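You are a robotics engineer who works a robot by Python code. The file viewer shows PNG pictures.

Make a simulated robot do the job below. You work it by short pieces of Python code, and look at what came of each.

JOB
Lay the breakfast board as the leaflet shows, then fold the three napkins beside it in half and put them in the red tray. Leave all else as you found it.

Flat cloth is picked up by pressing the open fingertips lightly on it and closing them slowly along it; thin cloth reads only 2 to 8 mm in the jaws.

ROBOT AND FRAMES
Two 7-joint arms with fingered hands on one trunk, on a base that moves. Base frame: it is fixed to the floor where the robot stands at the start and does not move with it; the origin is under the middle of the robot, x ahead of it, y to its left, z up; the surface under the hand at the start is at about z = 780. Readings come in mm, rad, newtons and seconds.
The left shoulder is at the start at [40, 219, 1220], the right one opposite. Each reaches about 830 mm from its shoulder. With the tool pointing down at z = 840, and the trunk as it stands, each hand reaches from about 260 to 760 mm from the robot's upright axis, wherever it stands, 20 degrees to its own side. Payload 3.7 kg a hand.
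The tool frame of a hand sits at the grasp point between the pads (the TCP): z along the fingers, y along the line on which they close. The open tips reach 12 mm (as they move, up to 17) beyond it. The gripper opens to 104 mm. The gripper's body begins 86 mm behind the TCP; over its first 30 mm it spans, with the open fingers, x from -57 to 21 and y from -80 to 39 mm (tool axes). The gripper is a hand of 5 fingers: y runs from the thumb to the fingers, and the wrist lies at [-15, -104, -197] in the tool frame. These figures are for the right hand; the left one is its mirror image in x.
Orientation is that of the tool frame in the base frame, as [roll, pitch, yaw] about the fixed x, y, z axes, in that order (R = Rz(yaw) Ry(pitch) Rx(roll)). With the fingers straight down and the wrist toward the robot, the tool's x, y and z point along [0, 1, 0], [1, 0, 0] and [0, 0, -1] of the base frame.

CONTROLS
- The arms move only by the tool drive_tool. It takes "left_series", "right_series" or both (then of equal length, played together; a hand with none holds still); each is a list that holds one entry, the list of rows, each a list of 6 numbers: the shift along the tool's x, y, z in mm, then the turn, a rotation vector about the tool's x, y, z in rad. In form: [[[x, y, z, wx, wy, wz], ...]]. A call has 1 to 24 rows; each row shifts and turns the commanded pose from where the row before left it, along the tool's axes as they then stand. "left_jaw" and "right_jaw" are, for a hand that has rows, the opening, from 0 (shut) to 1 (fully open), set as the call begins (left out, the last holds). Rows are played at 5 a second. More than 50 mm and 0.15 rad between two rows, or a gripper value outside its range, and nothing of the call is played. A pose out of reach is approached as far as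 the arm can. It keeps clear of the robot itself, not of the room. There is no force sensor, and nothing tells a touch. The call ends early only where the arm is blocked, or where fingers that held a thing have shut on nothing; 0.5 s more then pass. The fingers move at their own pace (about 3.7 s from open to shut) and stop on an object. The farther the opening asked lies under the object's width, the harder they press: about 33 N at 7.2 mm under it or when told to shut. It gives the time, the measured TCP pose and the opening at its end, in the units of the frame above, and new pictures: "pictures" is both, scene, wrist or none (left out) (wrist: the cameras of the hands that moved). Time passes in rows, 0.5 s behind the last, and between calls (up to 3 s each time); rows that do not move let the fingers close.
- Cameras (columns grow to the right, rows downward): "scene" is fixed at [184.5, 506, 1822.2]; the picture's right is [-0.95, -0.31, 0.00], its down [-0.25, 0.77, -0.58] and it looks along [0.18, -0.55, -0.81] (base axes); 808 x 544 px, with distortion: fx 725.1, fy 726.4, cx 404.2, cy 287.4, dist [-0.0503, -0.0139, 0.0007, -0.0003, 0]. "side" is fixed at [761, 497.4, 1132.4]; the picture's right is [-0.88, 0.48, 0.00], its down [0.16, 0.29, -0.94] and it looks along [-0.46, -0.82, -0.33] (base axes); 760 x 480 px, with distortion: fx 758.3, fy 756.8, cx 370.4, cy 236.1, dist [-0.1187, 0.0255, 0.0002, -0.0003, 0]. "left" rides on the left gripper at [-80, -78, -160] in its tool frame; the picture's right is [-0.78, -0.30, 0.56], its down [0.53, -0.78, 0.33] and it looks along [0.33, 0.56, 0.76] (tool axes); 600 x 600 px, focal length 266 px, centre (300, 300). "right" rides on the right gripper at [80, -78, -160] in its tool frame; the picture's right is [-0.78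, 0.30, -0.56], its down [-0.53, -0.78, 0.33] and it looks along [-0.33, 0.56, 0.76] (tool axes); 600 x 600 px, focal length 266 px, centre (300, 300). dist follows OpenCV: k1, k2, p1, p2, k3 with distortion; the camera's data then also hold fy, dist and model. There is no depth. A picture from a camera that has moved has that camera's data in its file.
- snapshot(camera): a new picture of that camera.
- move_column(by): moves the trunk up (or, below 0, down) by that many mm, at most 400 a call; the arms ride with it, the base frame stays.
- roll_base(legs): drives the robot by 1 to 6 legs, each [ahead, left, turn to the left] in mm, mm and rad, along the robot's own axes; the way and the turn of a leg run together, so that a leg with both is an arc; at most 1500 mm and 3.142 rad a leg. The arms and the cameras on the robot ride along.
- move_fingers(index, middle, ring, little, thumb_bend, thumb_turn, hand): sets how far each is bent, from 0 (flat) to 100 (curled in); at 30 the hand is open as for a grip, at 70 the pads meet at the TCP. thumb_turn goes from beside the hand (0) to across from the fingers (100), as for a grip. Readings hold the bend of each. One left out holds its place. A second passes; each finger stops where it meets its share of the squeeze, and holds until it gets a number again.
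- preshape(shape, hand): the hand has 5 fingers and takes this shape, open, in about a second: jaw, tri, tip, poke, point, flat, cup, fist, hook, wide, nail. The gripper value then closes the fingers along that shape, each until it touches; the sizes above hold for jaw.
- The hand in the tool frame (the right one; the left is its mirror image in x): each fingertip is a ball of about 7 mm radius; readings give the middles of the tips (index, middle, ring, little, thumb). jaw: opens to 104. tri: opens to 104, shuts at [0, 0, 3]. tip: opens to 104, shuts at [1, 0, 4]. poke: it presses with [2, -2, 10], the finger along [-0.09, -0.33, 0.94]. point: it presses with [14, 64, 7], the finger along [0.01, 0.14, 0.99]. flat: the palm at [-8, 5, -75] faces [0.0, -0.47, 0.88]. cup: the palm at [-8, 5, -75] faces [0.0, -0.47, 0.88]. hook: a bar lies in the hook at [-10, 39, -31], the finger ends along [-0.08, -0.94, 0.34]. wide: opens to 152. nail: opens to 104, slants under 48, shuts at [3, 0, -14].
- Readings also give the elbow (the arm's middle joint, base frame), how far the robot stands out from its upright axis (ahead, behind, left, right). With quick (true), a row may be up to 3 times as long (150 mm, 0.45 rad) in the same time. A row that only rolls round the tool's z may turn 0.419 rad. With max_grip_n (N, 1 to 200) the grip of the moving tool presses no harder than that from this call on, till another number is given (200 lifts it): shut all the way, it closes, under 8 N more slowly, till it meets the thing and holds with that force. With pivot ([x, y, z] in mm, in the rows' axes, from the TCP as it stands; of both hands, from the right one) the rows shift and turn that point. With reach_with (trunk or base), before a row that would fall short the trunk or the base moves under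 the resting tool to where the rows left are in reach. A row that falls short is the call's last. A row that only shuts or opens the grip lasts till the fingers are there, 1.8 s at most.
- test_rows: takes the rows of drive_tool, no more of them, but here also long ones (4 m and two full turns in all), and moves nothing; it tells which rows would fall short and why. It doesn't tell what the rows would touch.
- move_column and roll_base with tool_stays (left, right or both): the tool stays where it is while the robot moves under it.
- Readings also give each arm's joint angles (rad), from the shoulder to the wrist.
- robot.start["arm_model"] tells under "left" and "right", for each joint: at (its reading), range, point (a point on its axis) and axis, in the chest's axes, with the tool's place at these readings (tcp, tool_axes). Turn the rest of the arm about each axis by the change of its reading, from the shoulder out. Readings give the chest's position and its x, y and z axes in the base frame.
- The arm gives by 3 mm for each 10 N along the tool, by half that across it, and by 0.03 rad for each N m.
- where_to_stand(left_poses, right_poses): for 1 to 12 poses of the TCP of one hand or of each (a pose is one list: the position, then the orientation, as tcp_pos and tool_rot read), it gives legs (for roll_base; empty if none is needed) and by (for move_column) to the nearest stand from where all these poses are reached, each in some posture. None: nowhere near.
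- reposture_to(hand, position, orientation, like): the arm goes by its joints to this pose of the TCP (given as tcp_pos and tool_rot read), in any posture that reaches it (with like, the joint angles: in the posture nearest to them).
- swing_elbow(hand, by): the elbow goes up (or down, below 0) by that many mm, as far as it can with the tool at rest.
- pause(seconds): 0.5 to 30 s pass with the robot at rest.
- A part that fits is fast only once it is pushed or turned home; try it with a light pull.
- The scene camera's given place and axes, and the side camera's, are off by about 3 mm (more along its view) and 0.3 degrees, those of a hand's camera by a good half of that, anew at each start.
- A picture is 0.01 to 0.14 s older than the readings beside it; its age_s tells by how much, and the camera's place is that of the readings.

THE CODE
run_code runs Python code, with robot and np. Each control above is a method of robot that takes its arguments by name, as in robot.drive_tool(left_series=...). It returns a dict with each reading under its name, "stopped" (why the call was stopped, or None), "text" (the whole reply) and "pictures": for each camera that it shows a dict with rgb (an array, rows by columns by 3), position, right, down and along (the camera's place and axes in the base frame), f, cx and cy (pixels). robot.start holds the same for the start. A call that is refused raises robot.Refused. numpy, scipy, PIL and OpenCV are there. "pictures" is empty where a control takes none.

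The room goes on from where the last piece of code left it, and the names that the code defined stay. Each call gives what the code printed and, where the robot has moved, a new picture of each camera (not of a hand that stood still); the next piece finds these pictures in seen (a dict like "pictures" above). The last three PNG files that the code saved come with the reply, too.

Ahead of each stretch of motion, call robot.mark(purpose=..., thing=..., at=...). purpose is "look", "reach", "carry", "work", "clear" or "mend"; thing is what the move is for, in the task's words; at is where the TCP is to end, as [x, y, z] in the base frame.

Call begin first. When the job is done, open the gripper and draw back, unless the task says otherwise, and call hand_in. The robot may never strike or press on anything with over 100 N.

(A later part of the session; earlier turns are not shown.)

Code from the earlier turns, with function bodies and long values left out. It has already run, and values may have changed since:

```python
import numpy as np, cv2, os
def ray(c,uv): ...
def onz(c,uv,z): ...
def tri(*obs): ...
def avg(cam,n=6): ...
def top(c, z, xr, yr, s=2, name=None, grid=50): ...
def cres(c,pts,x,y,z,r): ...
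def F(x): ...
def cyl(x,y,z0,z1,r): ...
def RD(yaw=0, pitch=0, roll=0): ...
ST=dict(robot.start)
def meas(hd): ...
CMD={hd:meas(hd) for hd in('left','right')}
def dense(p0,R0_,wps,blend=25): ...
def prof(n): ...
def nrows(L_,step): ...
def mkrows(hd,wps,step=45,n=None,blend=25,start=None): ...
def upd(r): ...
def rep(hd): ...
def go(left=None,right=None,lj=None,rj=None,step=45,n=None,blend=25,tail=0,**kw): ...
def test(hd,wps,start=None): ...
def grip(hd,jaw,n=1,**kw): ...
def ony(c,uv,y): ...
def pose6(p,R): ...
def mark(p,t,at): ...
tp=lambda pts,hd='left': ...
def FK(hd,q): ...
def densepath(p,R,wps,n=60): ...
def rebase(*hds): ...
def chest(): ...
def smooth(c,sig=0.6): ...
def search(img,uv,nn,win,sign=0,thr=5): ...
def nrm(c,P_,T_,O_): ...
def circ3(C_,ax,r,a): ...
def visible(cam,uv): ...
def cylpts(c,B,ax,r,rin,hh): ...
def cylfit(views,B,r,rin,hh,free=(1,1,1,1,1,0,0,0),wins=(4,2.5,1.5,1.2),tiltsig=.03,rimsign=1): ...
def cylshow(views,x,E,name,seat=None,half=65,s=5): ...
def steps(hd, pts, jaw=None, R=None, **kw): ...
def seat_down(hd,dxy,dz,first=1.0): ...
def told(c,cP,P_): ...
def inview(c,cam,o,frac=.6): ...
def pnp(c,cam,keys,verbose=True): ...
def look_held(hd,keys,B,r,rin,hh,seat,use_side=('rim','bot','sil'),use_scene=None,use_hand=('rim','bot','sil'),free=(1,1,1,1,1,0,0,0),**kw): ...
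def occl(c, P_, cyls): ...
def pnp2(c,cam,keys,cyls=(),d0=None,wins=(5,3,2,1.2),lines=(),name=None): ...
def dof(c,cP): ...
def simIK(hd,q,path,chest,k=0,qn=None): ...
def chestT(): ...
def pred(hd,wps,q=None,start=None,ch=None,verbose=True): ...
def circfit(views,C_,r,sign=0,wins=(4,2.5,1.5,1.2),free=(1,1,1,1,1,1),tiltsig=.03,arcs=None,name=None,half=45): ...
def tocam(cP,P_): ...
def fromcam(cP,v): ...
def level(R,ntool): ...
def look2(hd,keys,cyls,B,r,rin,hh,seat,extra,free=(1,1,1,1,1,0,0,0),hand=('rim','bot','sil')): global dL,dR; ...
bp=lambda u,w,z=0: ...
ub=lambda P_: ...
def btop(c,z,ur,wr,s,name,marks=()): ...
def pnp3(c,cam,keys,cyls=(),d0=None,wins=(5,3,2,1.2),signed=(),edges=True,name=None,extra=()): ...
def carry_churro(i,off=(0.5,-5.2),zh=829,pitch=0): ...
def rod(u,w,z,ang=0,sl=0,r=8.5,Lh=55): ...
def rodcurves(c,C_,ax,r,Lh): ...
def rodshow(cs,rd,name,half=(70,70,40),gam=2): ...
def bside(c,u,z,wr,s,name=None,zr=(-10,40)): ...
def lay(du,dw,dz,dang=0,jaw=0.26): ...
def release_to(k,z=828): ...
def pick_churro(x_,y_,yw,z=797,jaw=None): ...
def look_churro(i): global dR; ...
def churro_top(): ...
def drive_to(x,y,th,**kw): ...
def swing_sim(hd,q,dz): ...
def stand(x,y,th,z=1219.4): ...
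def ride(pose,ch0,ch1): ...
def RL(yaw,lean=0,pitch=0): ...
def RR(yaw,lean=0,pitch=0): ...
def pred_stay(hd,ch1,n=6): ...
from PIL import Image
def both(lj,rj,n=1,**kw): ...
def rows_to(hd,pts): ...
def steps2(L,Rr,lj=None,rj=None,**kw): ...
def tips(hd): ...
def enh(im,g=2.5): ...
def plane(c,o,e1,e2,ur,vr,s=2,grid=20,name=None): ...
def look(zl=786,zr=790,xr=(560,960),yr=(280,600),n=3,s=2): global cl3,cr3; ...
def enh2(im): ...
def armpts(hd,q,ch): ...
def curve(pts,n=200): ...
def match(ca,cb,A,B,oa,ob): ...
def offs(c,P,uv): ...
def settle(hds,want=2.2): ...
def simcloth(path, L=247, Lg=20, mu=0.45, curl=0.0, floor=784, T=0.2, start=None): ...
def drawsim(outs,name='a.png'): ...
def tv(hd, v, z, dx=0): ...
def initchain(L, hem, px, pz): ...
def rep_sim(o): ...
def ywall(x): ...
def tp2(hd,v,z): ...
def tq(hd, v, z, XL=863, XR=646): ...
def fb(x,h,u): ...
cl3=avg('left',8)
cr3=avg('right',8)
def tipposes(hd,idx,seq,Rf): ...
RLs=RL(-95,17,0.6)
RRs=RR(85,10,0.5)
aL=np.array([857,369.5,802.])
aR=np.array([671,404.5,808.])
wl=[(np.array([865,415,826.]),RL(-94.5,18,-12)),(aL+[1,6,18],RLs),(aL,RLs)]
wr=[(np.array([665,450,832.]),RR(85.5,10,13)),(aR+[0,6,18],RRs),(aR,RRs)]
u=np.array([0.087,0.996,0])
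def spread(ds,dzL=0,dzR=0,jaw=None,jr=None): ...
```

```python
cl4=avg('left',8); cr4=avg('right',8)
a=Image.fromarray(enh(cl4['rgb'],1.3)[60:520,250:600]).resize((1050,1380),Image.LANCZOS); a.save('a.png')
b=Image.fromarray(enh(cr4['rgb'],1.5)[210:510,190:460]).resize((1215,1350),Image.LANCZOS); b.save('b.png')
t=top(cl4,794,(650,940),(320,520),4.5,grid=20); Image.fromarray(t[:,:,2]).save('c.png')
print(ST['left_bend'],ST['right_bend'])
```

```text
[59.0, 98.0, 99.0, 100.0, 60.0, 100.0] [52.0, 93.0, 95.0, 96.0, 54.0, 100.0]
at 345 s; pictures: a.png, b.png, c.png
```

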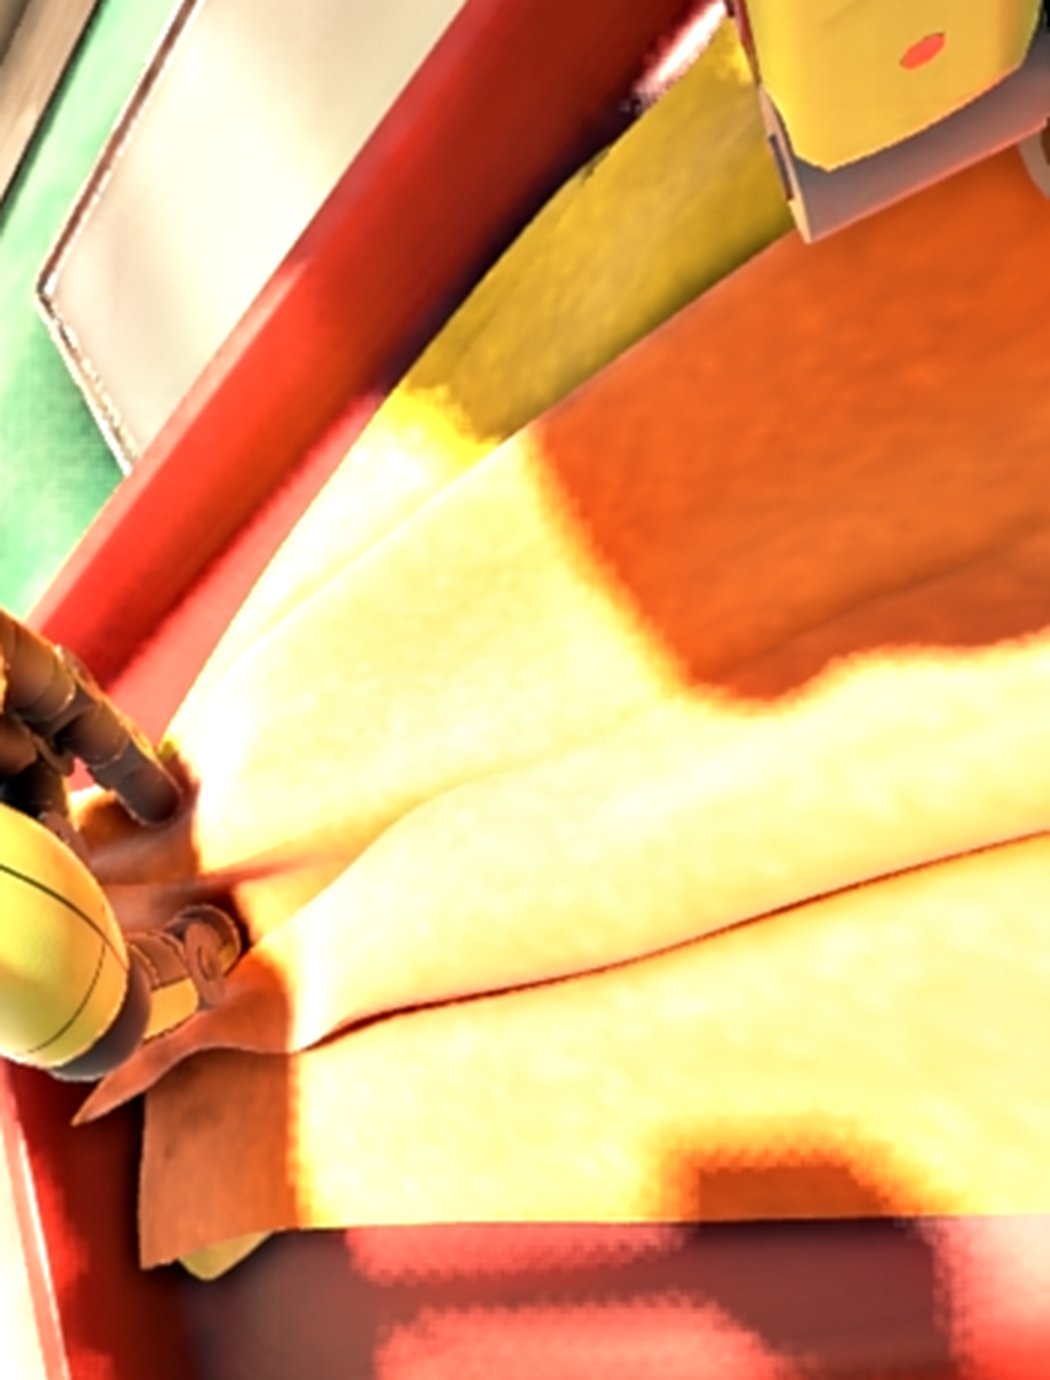

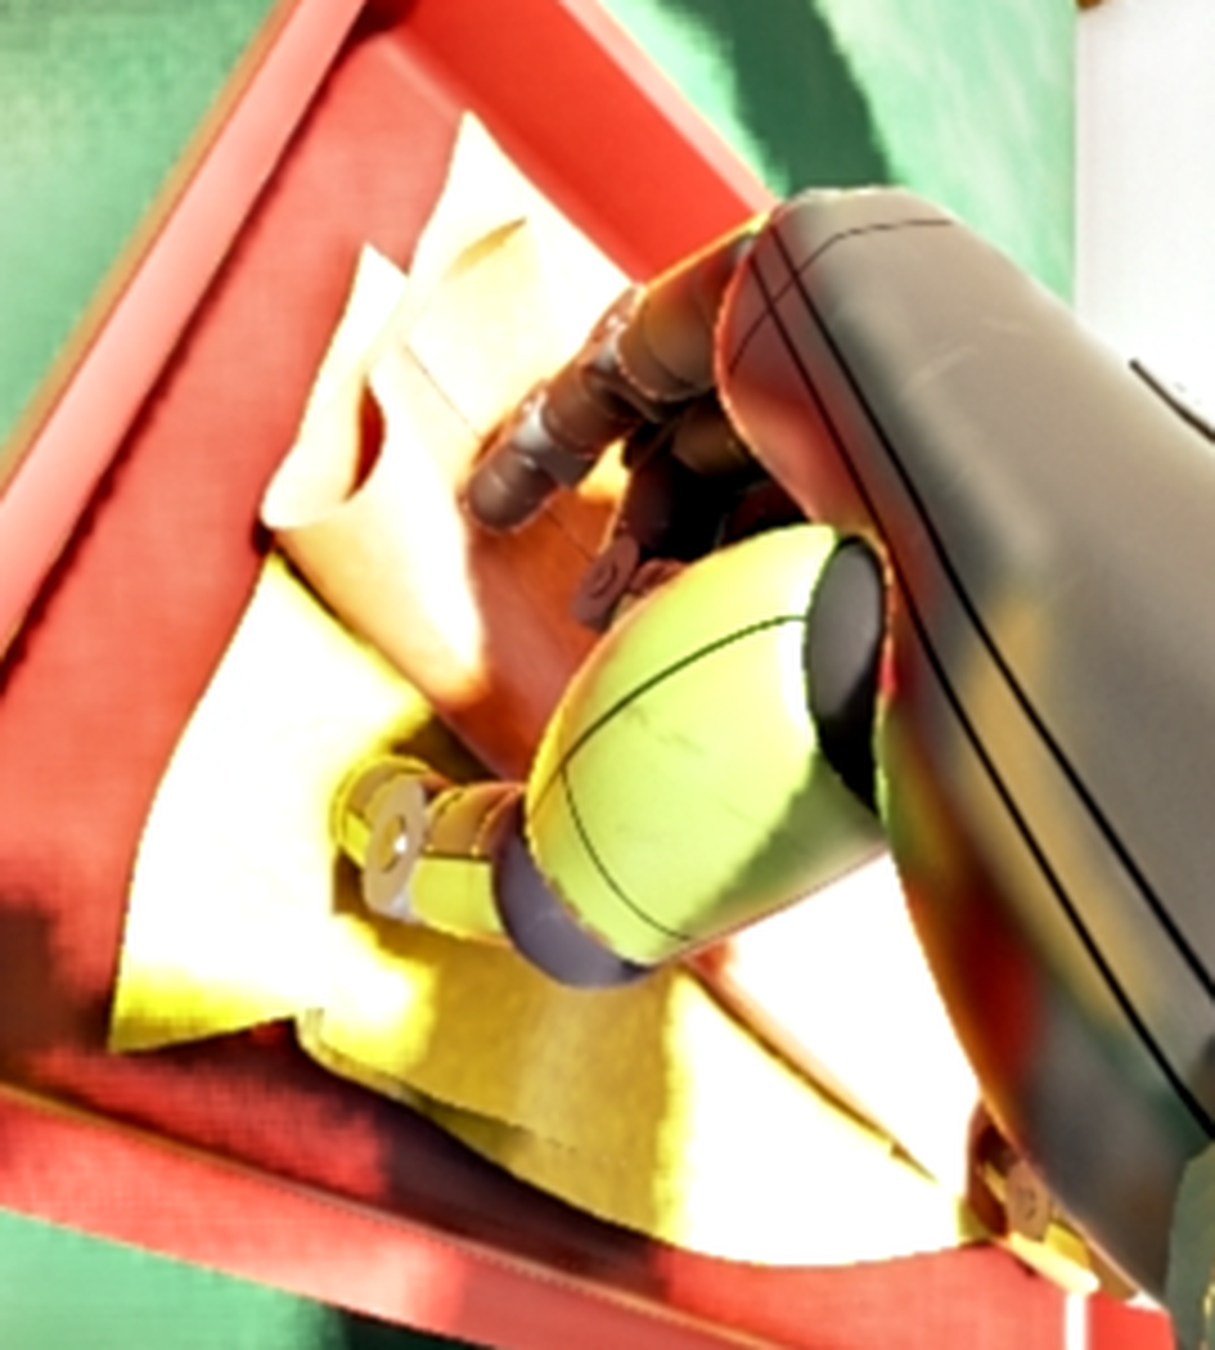

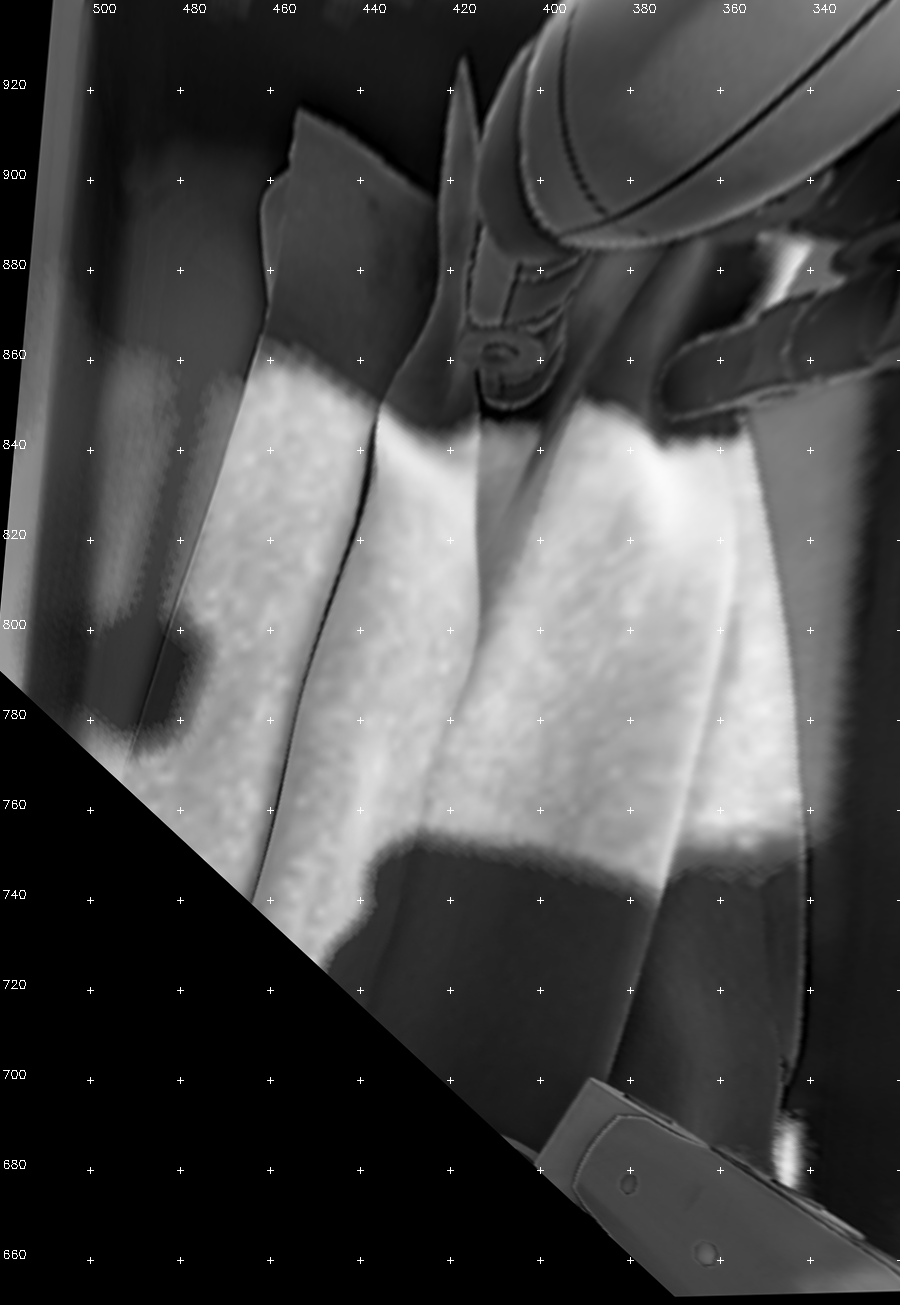

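```python
cl_prev=cl4
wl=[(CMD['left'][0]+[0,-1,22],RLs),(np.array([868,412,850.]),RL(-95,17,-6))]
wr=[(CMD['right'][0]+[0,0,22],RRs),(np.array([668,462,856.]),RR(85,10,14))]
mark('mend','cream napkin',wl[-1][0])
go(left=wl,right=wr,lj=0.36,rj=0.40,n=6,blend=12)
tips('left'); tips('right')
look(794,799,n=6)
Image.fromarray(np.hstack([cl3['rgb'],cr3['rgb']])).save('a.png')
```

```text
left t 347.2 pos [867.9 410.7 850. ] err [-0.1 -1.3  0. ] [-0.001  0.004  0.005] w 39.8 q [1.23, 0.213, -1.412, 0.7, 1.676, -0.867, -1.232] stop None
right t 347.2 pos [668.3 461.8 856.4] err [ 0.3 -0.2  0.4] [ 0.    -0.002 -0.001] w 41.5 q [0.951, 0.377, -1.321, 1.494, 1.546, -0.75, -0.942] stop None
left tool [[-0.1, 26.0, 4.1], [-0.3, -27.0, 3.6]] base [[866.9, 385.2, 843.4], [870.9, 437.8, 849.3]]
right tool [[-0.1, 27.9, 4.0], [-0.2, -29.6, 3.3]] base [[671.5, 489.6, 859.4], [666.6, 433.9, 846.1]]
at 347 s; pictures: scene, right, left, side, b.png, a.png
```

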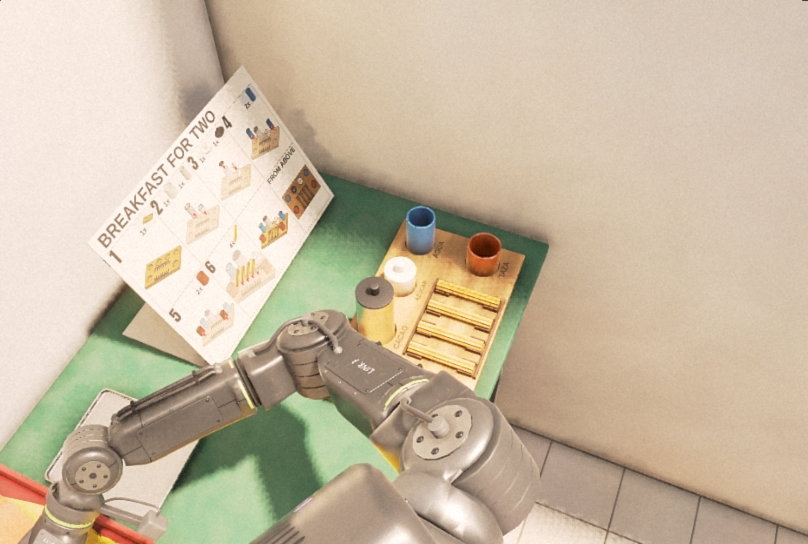

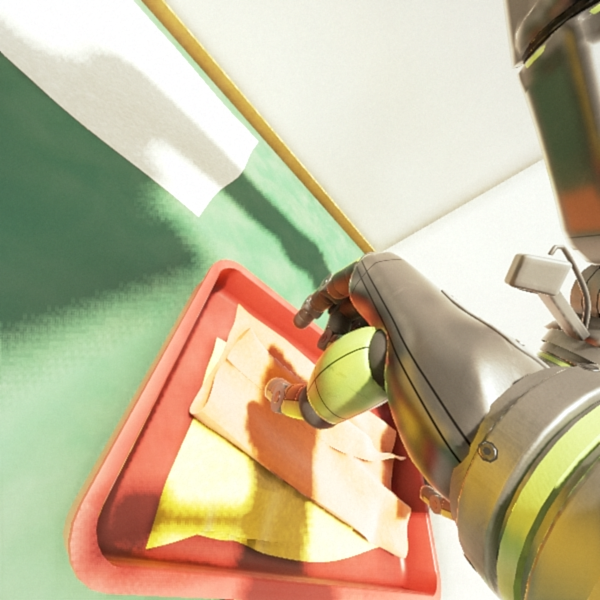

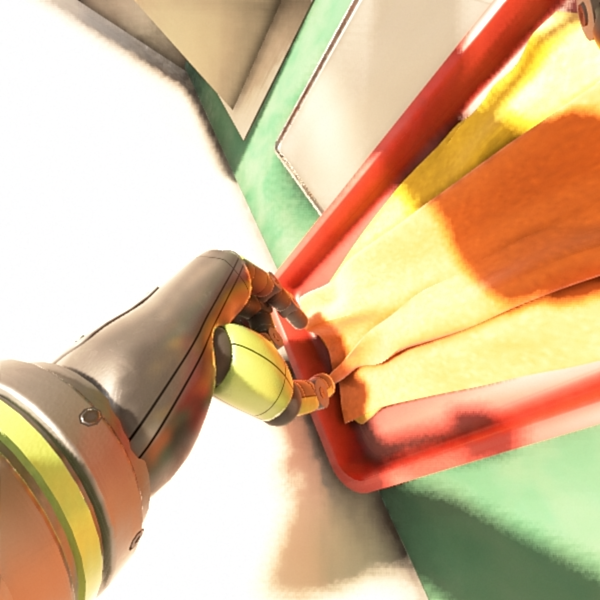

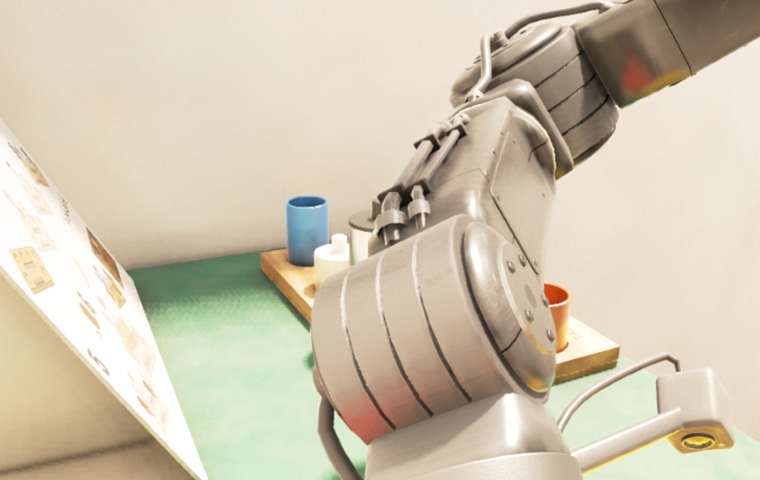

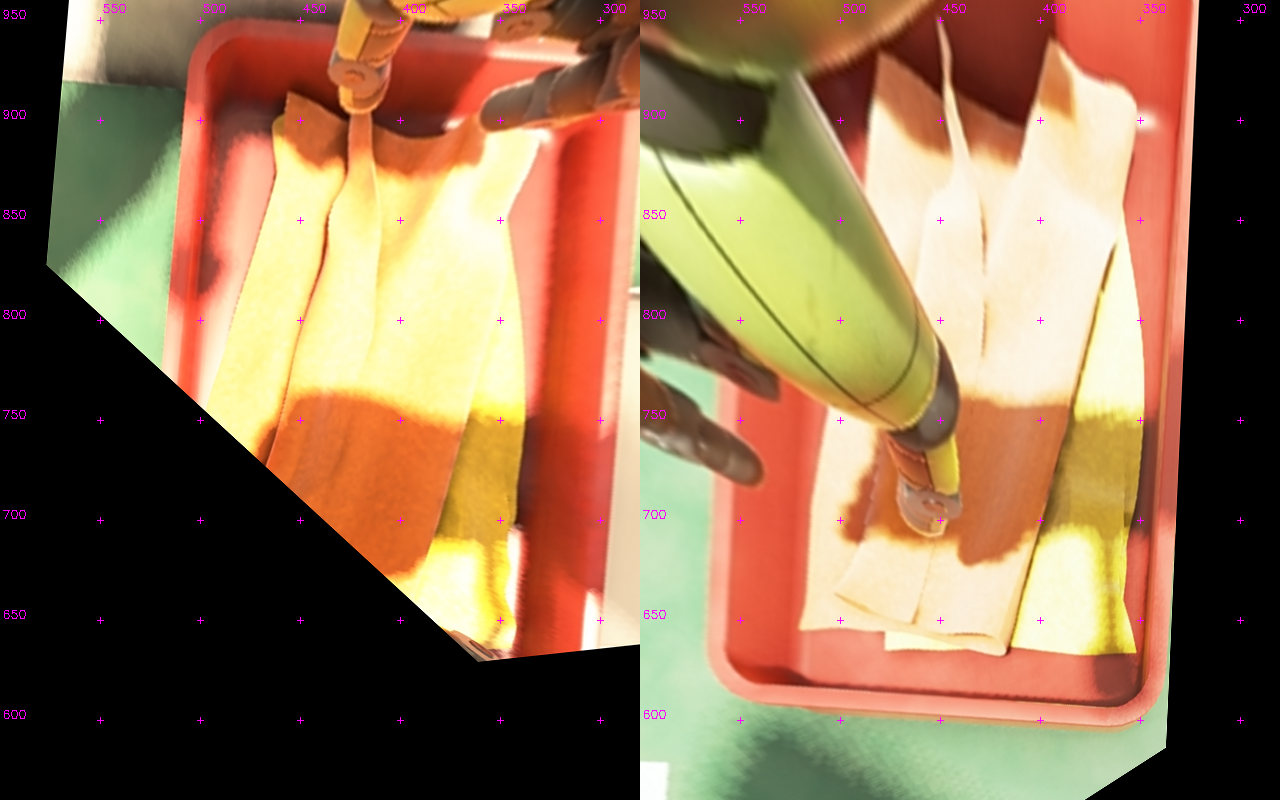

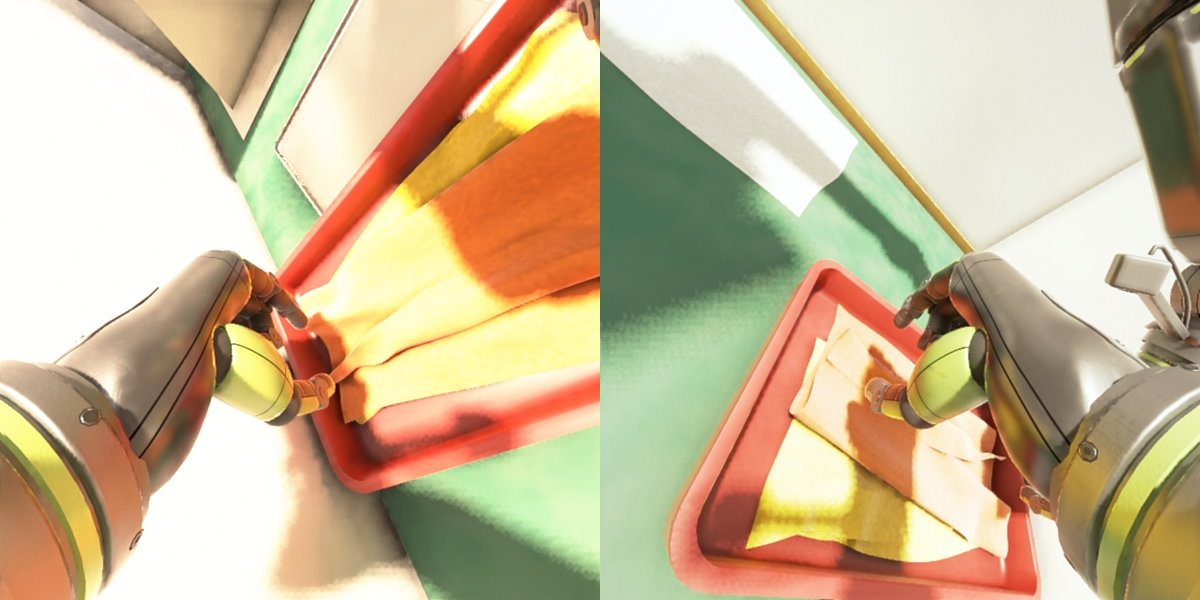

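```python
cl5,cr5=cl3,cr3
a=Image.fromarray(enh(cl5['rgb'],1.3)[260:460,270:470]).resize((1000,1000),Image.LANCZOS); a.save('a.png')
b=Image.fromarray(enh(cr5['rgb'],1.8)[380:580,270:470]).resize((1000,1000),Image.LANCZOS); b.save('b.png')
c=Image.fromarray(enh(cl_prev['rgb'],1.3)[300:500,240:440]).resize((1000,1000),Image.LANCZOS); c.save('c.png')
print(cl5['position'],cr5['position'],cl_prev['position'])
```

```text
[750.9 484.1 987.4] [552.8 361.5 976.6] [742.1 475.6 925.3]
at 347 s; pictures: a.png, b.png, c.png
```

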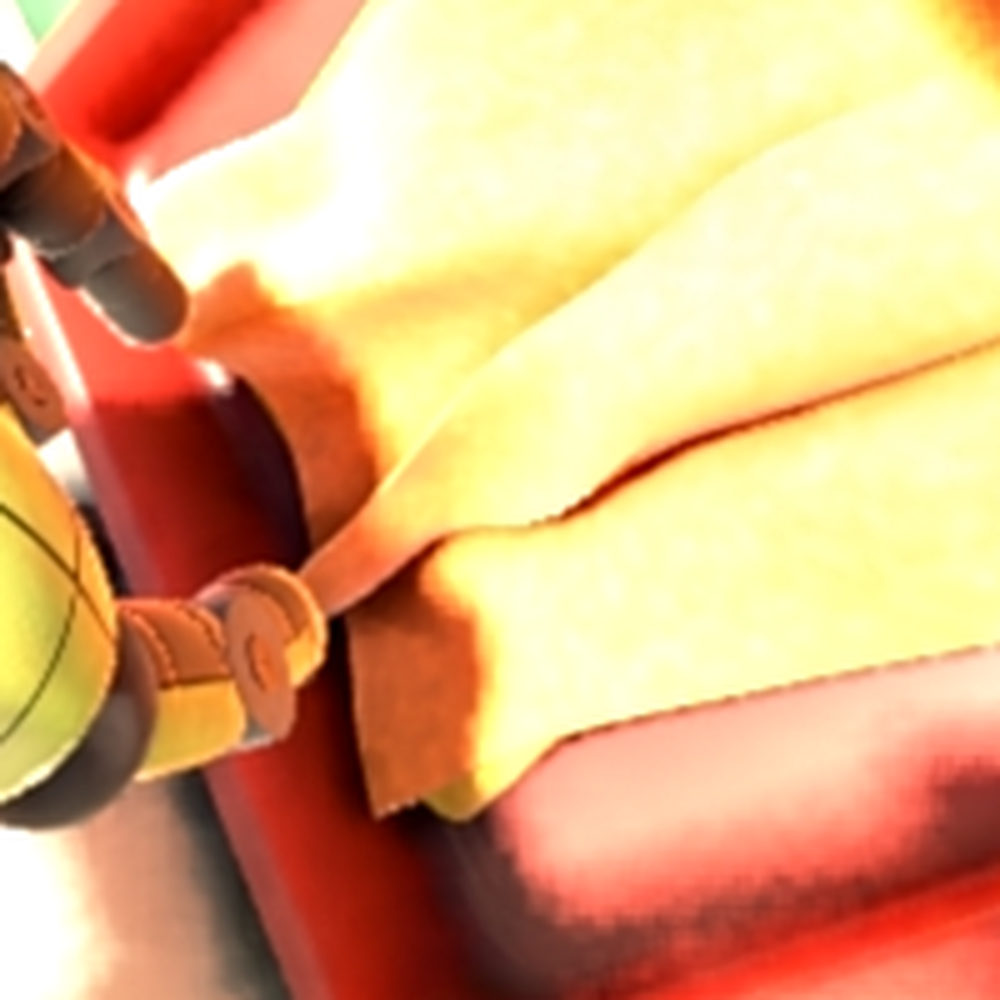

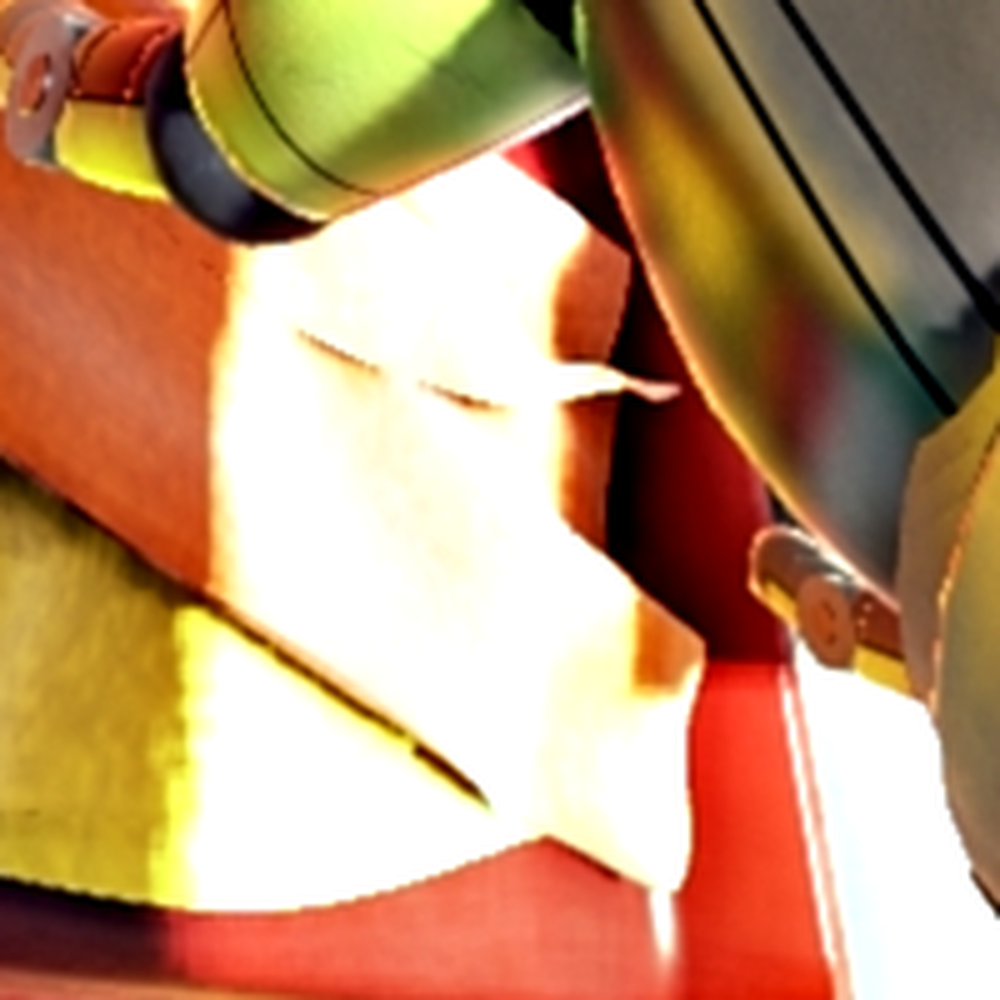

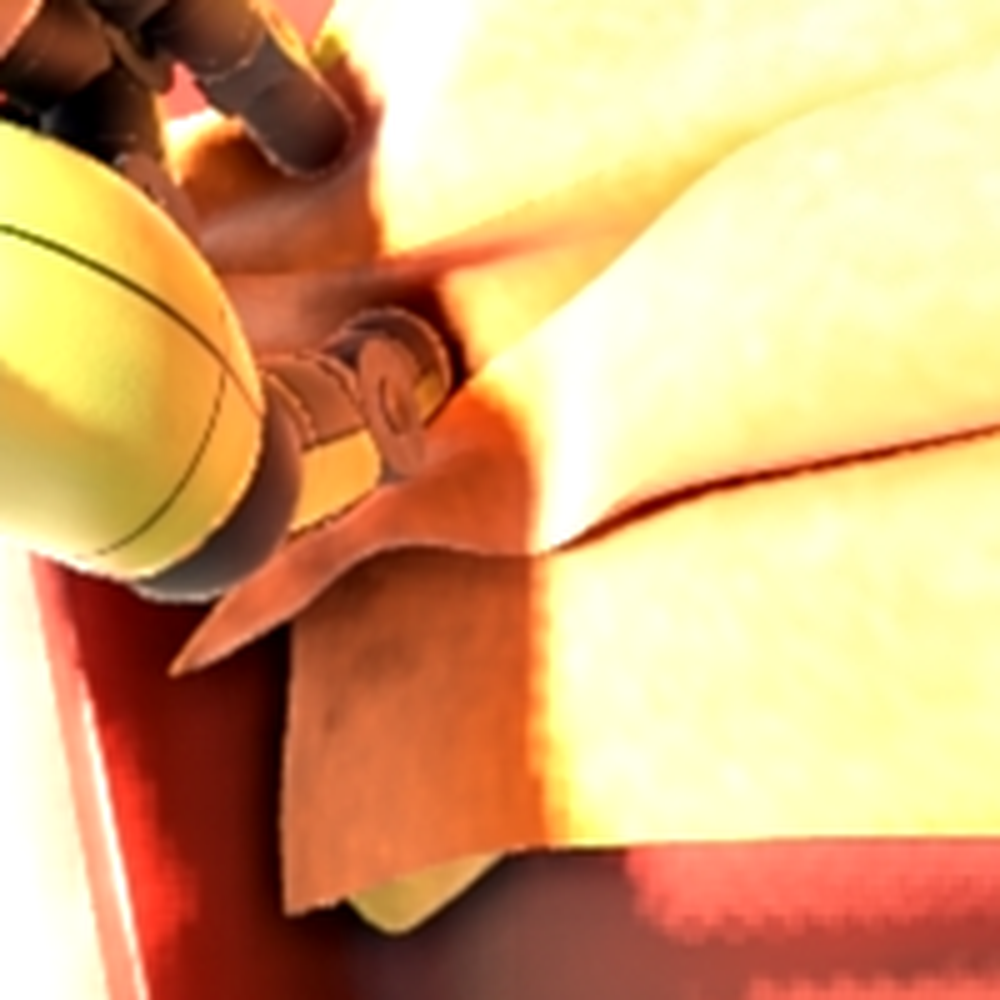

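```python
def sh(c,d):
    c=dict(c); c['position']=np.array(c['position'])+d; return c
p=np.array([866.9,385.2,843.4]); r_=ray(cr5,(427,492.5))[0]; d=p-cr5['position']; off=d-r_*(d@r_); print('offset right->left told',off)
crs=sh(cr5,np.array([-5,-13,-5.])); d=p-crs['position']; res=d-r_*(d@r_); print('resid',res); crs=sh(crs,res)
print('flap corner',tri((cl_prev,(240+170/5,300+676/5)),(crs,(270+680/5,380+390/5))))
print('bottom corner',tri((cl5,(270+377/5,260+815/5)),(crs,(270+628/5,380+262/5))), tri((cl_prev,(240+288/5,300+912/5)),(cl5,(270+377/5,260+815/5))))
# flap hem in the current left view, if it lay on the ray sheet of the right view
for uv in [(300,575),(360,510),(420,445),(500,358),(620,265)]:
    u0=(270+uv[0]/5,260+uv[1]/5); print(uv,[onz(cl5,u0,z)[0].round().tolist() for z in (795,805,815)])
for uv in [(680,390),(620,392),(560,402),(495,407),(420,383),(300,332)]:
    u0=(270+uv[0]/5,380+uv[1]/5); print('r',uv,[onz(crs,u0,z)[0].round().tolist() for z in (795,805,815)])
```

```text
offset right->left told [ -1.17839697 -15.81256259  -7.95494886]
resid [-0.13486308 -3.30841044 -1.38323382]
flap corner (array([904.3, 424.9, 810.8]), [1.1, 0.7])
bottom corner (array([908.4, 456.7, 800.9]), [1.2, 0.8]) (array([911.2, 455.7, 796.7]), [2.0, 1.5])
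(300, 575) [[902.0, 416.0, 795.0], [895.0, 420.0, 805.0], [887.0, 423.0, 815.0]]
(360, 510) [[884.0, 415.0, 795.0], [877.0, 418.0, 805.0], [870.0, 422.0, 815.0]]
(420, 445) [[866.0, 413.0, 795.0], [860.0, 417.0, 805.0], [854.0, 421.0, 815.0]]
(500, 358) [[845.0, 411.0, 795.0], [840.0, 415.0, 805.0], [835.0, 419.0, 815.0]]
(620, 265) [[819.0, 413.0, 795.0], [815.0, 417.0, 805.0], [812.0, 421.0, 815.0]]
r (680, 390) [[942.0, 433.0, 795.0], [919.0, 428.0, 805.0], [897.0, 423.0, 815.0]]
r (620, 392) [[906.0, 426.0, 795.0], [886.0, 421.0, 805.0], [865.0, 417.0, 815.0]]
r (560, 402) [[875.0, 418.0, 795.0], [856.0, 414.0, 805.0], [837.0, 410.0, 815.0]]
r (495, 407) [[845.0, 412.0, 795.0], [828.0, 408.0, 805.0], [811.0, 404.0, 815.0]]
r (420, 383) [[816.0, 411.0, 795.0], [801.0, 407.0, 805.0], [785.0, 403.0, 815.0]]
r (300, 332) [[775.0, 412.0, 795.0], [762.0, 408.0, 805.0], [749.0, 404.0, 815.0]]
at 347 s; pictures: none, as the robot has not moved
```

```python
Rg=RL(-94,32,-5)
wl=[(np.array([879,417,828.]),Rg),(np.array([886,418.5,805.]),Rg)]
wr=[(np.array([632,455,862.]),RR(85,10,14))]
pred('left',wl); pred('right',wr)
for nm,v in (('cam',[-80,-78,-160]),('little',[53,20,-45]),('body',[57,0,-86]),('wrist',[15,-104,-197])): print(nm,(wl[-1][0]+Rg@v).round())
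mark('mend','cream napkin',wl[-1][0])
go(left=wl,right=wr,lj=0.22,n=7,blend=12)
tips('left')
cl6=avg('left',6); cr6=avg('right',6)
Image.fromarray(enh(cl6['rgb'],1.3)[260:460,240:440]).resize((1000,1000),Image.LANCZOS).save('a.png')
Image.fromarray(enh(cr6['rgb'],1.5)[360:560,280:480]).resize((1000,1000),Image.LANCZOS).save('b.png')
```

```text
[879. 417. 828.] q [ 1.16  0.33 -1.5   0.93  1.45 -0.54 -1.11] elb [ 594.  709. 1098.] ey 667.0 709.0 ez 1098.0 margin j2 0.60 res 0.0
[886. 418. 805.] q [ 1.11  0.27 -1.46  0.8   1.53 -0.53 -1.27] elb [ 589.  693. 1085.] ey 693.0 709.0 ez 1085.0 margin j2 0.67 res 0.0
[632. 455. 862.] q [ 0.93  0.47 -1.34  1.66  1.47 -0.72 -0.83] elb [ 408.   87. 1049.] ey 87.0 111.0 ez 1048.0 margin j2 0.78 res 0.0
cam [739. 499. 905.]
little [905. 391. 869.]
body [888. 409. 908.]
wrist [801. 513. 988.]
left t 349.2 pos [885.8 417.1 804.9] err [-0.2 -1.4 -0.1] [-0.001  0.003  0.006] w 19.8 q [1.11, 0.274, -1.442, 0.808, 1.51, -0.534, -1.248] stop None
right t 349.2 pos [631.9 454.6 862.7] err [-0.1 -0.4  0.7] [ 0.    -0.002 -0.001] w 41.5 q [0.942, 0.473, -1.361, 1.669, 1.47, -0.712, -0.817] stop None
left tool [[0.6, 17.5, 4.3], [0.2, -19.0, 3.2]] base [[887.5, 399.8, 800.1], [888.9, 436.1, 803.9]]
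at 349 s; pictures: scene, right, left, side, a.png, b.png
```

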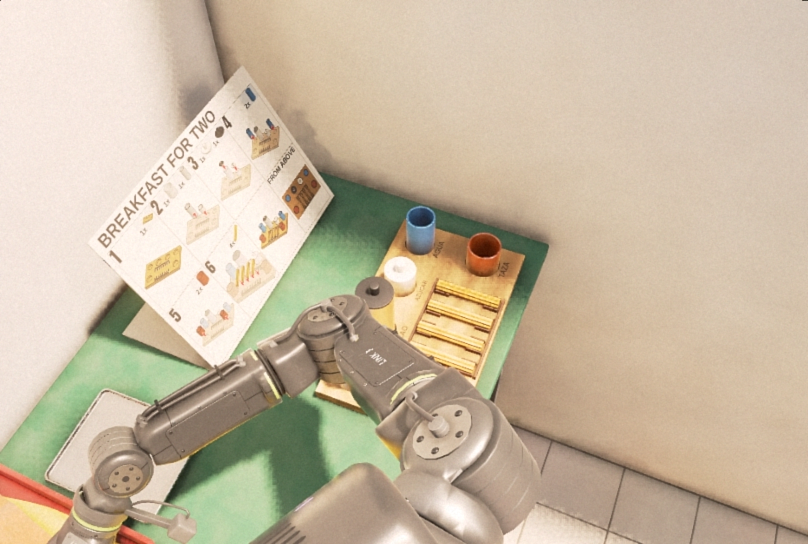

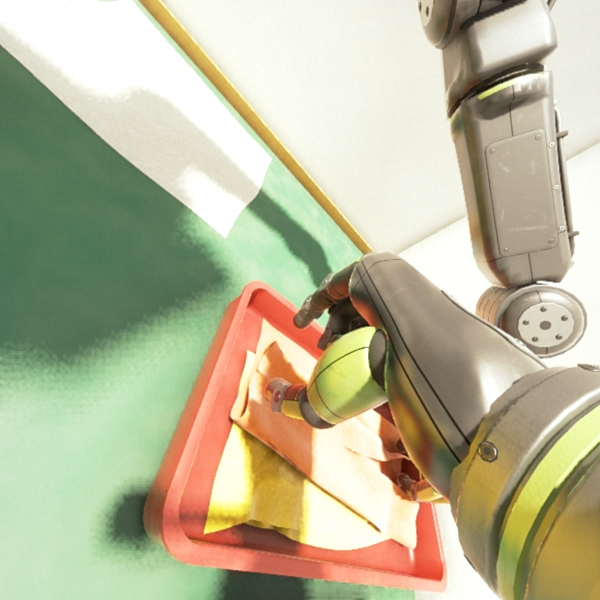

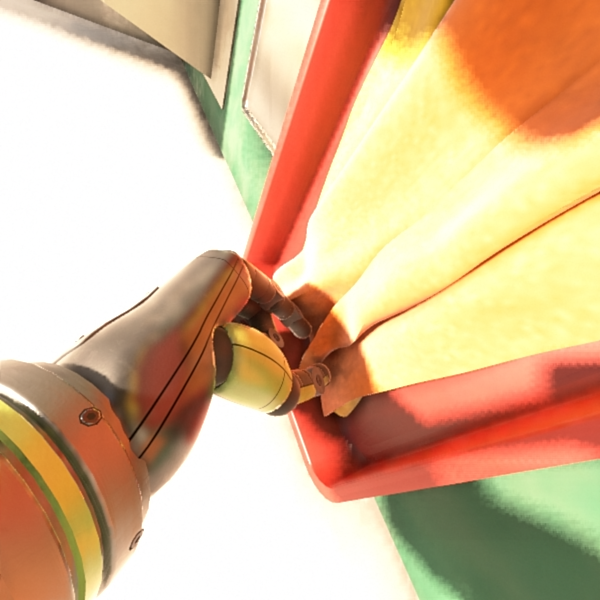

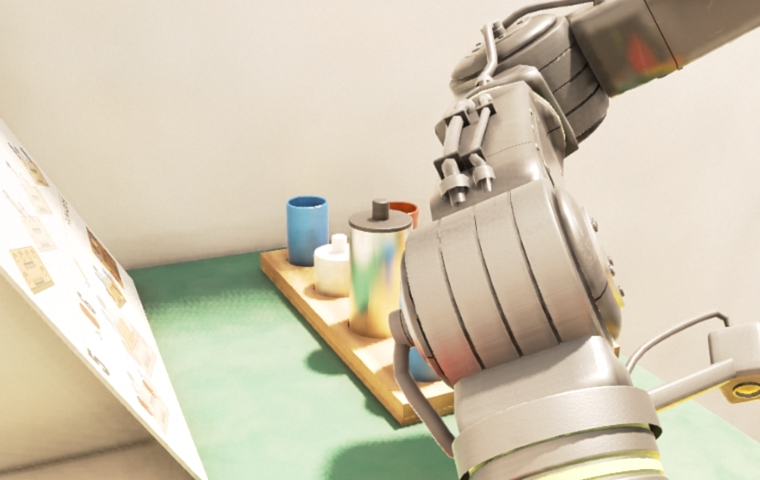

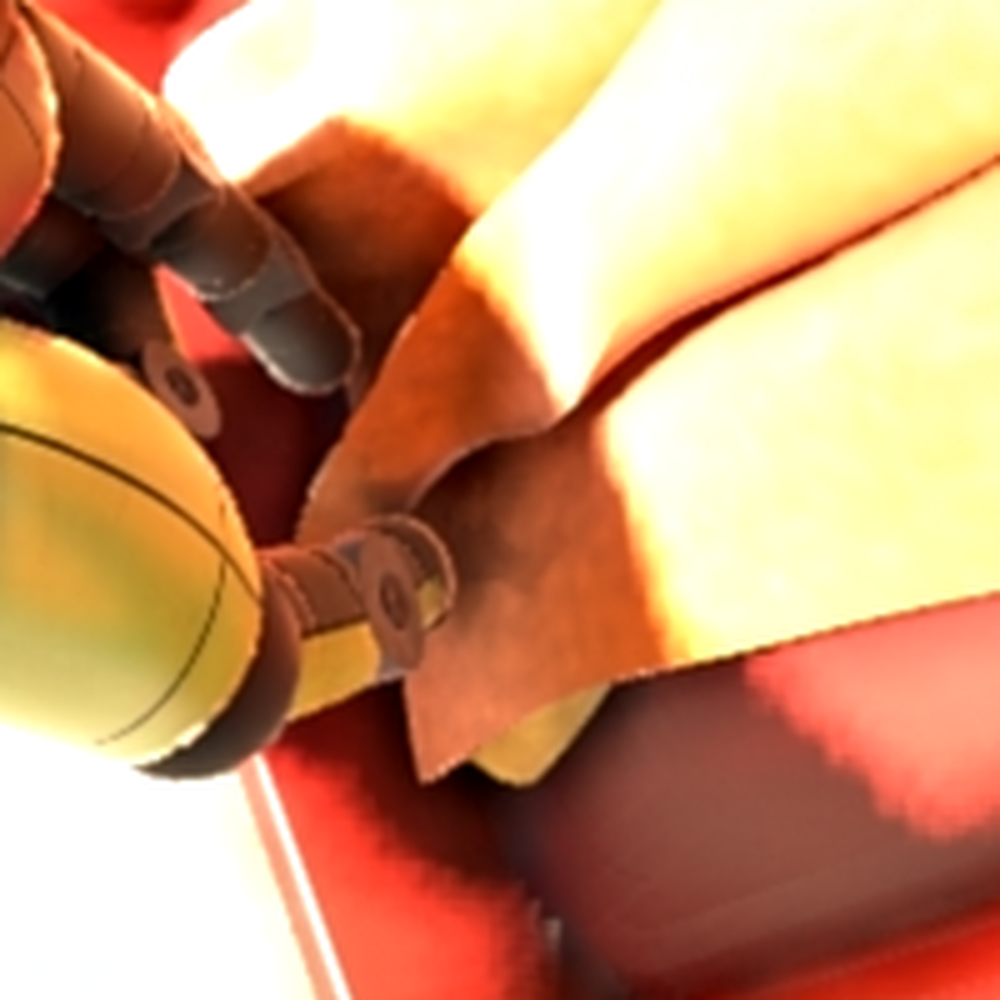

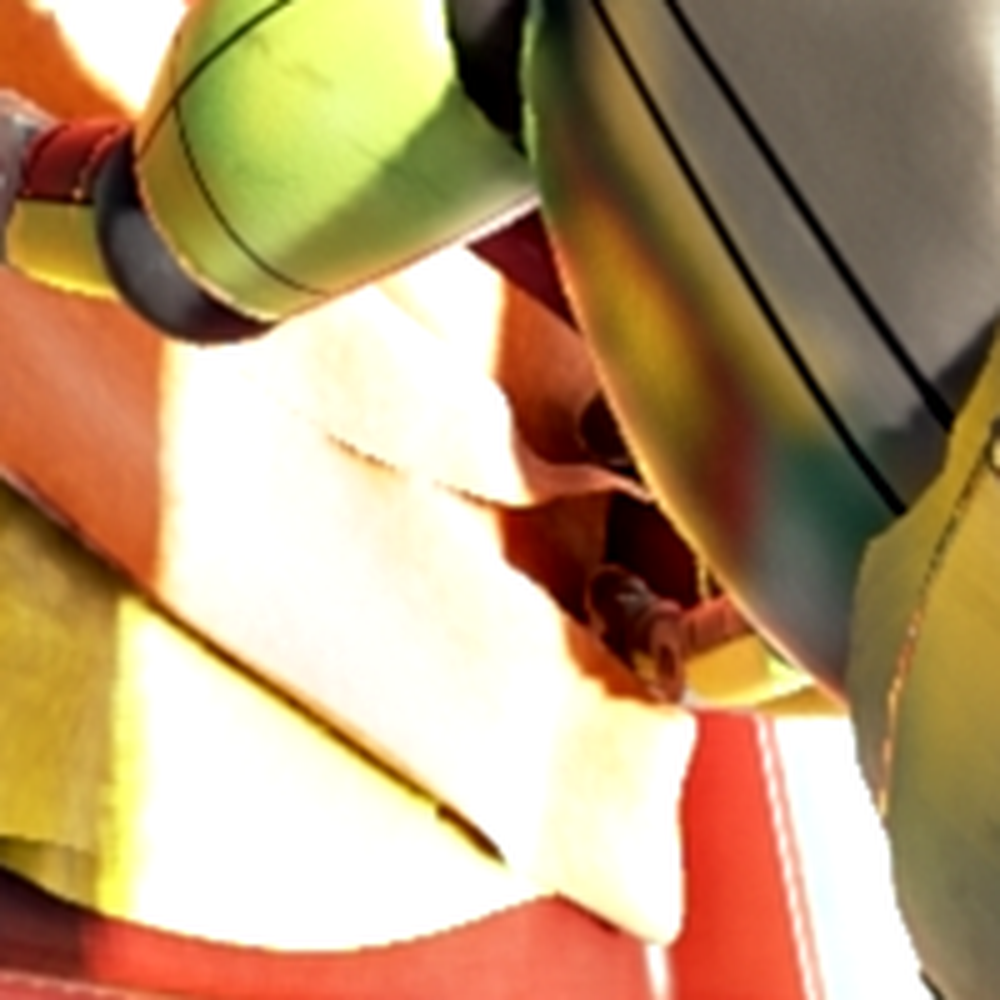

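```python
mark('mend','cream napkin',(880,428,835))
steps2([((885,420.5,804.2),RL(-94,32,-3)),((884,422,803.2),RL(-94,32,-1)),(884,422,803.2),(884,422,803.2),(884,422,803.2)],None,lj=0.0,max_grip_n=9)
grip('left',0.0,3)
tips('left')
steps2([(883,423,810),(882,425,821),(880,428,835)],None)
tips('left')
cl6=avg('left',4); cr6=avg('right',4)
Image.fromarray(enh(cl6['rgb'],1.3)[200:500,240:540]).resize((1000,1000),Image.LANCZOS).save('a.png')
Image.fromarray(enh(cr6['rgb'],1.5)[290:590,180:480]).resize((1000,1000),Image.LANCZOS).save('b.png')
```

```text
left t 350.7 pos [883.9 421.3 803. ] err [-0.1 -0.7 -0.2] [ 0.     0.    -0.001] w 0.0 q [1.065, 0.309, -1.374, 0.829, 1.588, -0.513, -1.361] stop None
left t 351.8 pos [883.9 421.1 803.1] err [-0.1 -0.9 -0.1] [ 0.     0.    -0.001] w 0.0 q [1.065, 0.309, -1.374, 0.829, 1.59, -0.513, -1.361] stop None
left tool [[-1.9, 3.9, 4.1], [0.5, -6.2, 5.4]] base [[884.2, 417.2, 798.5], [887.6, 427.1, 798.9]]
left t 353.0 pos [879.8 427.1 834.4] err [-0.2 -0.9 -0.6] [ 0.     0.    -0.004] w 0.0 q [1.136, 0.394, -1.45, 0.988, 1.534, -0.522, -1.19] stop None
left tool [[-1.9, 3.9, 4.1], [0.5, -6.2, 5.4]] base [[880.1, 423.2, 829.8], [883.5, 433.1, 830.2]]
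at 353 s; pictures: scene, left, side, a.png, b.png
```

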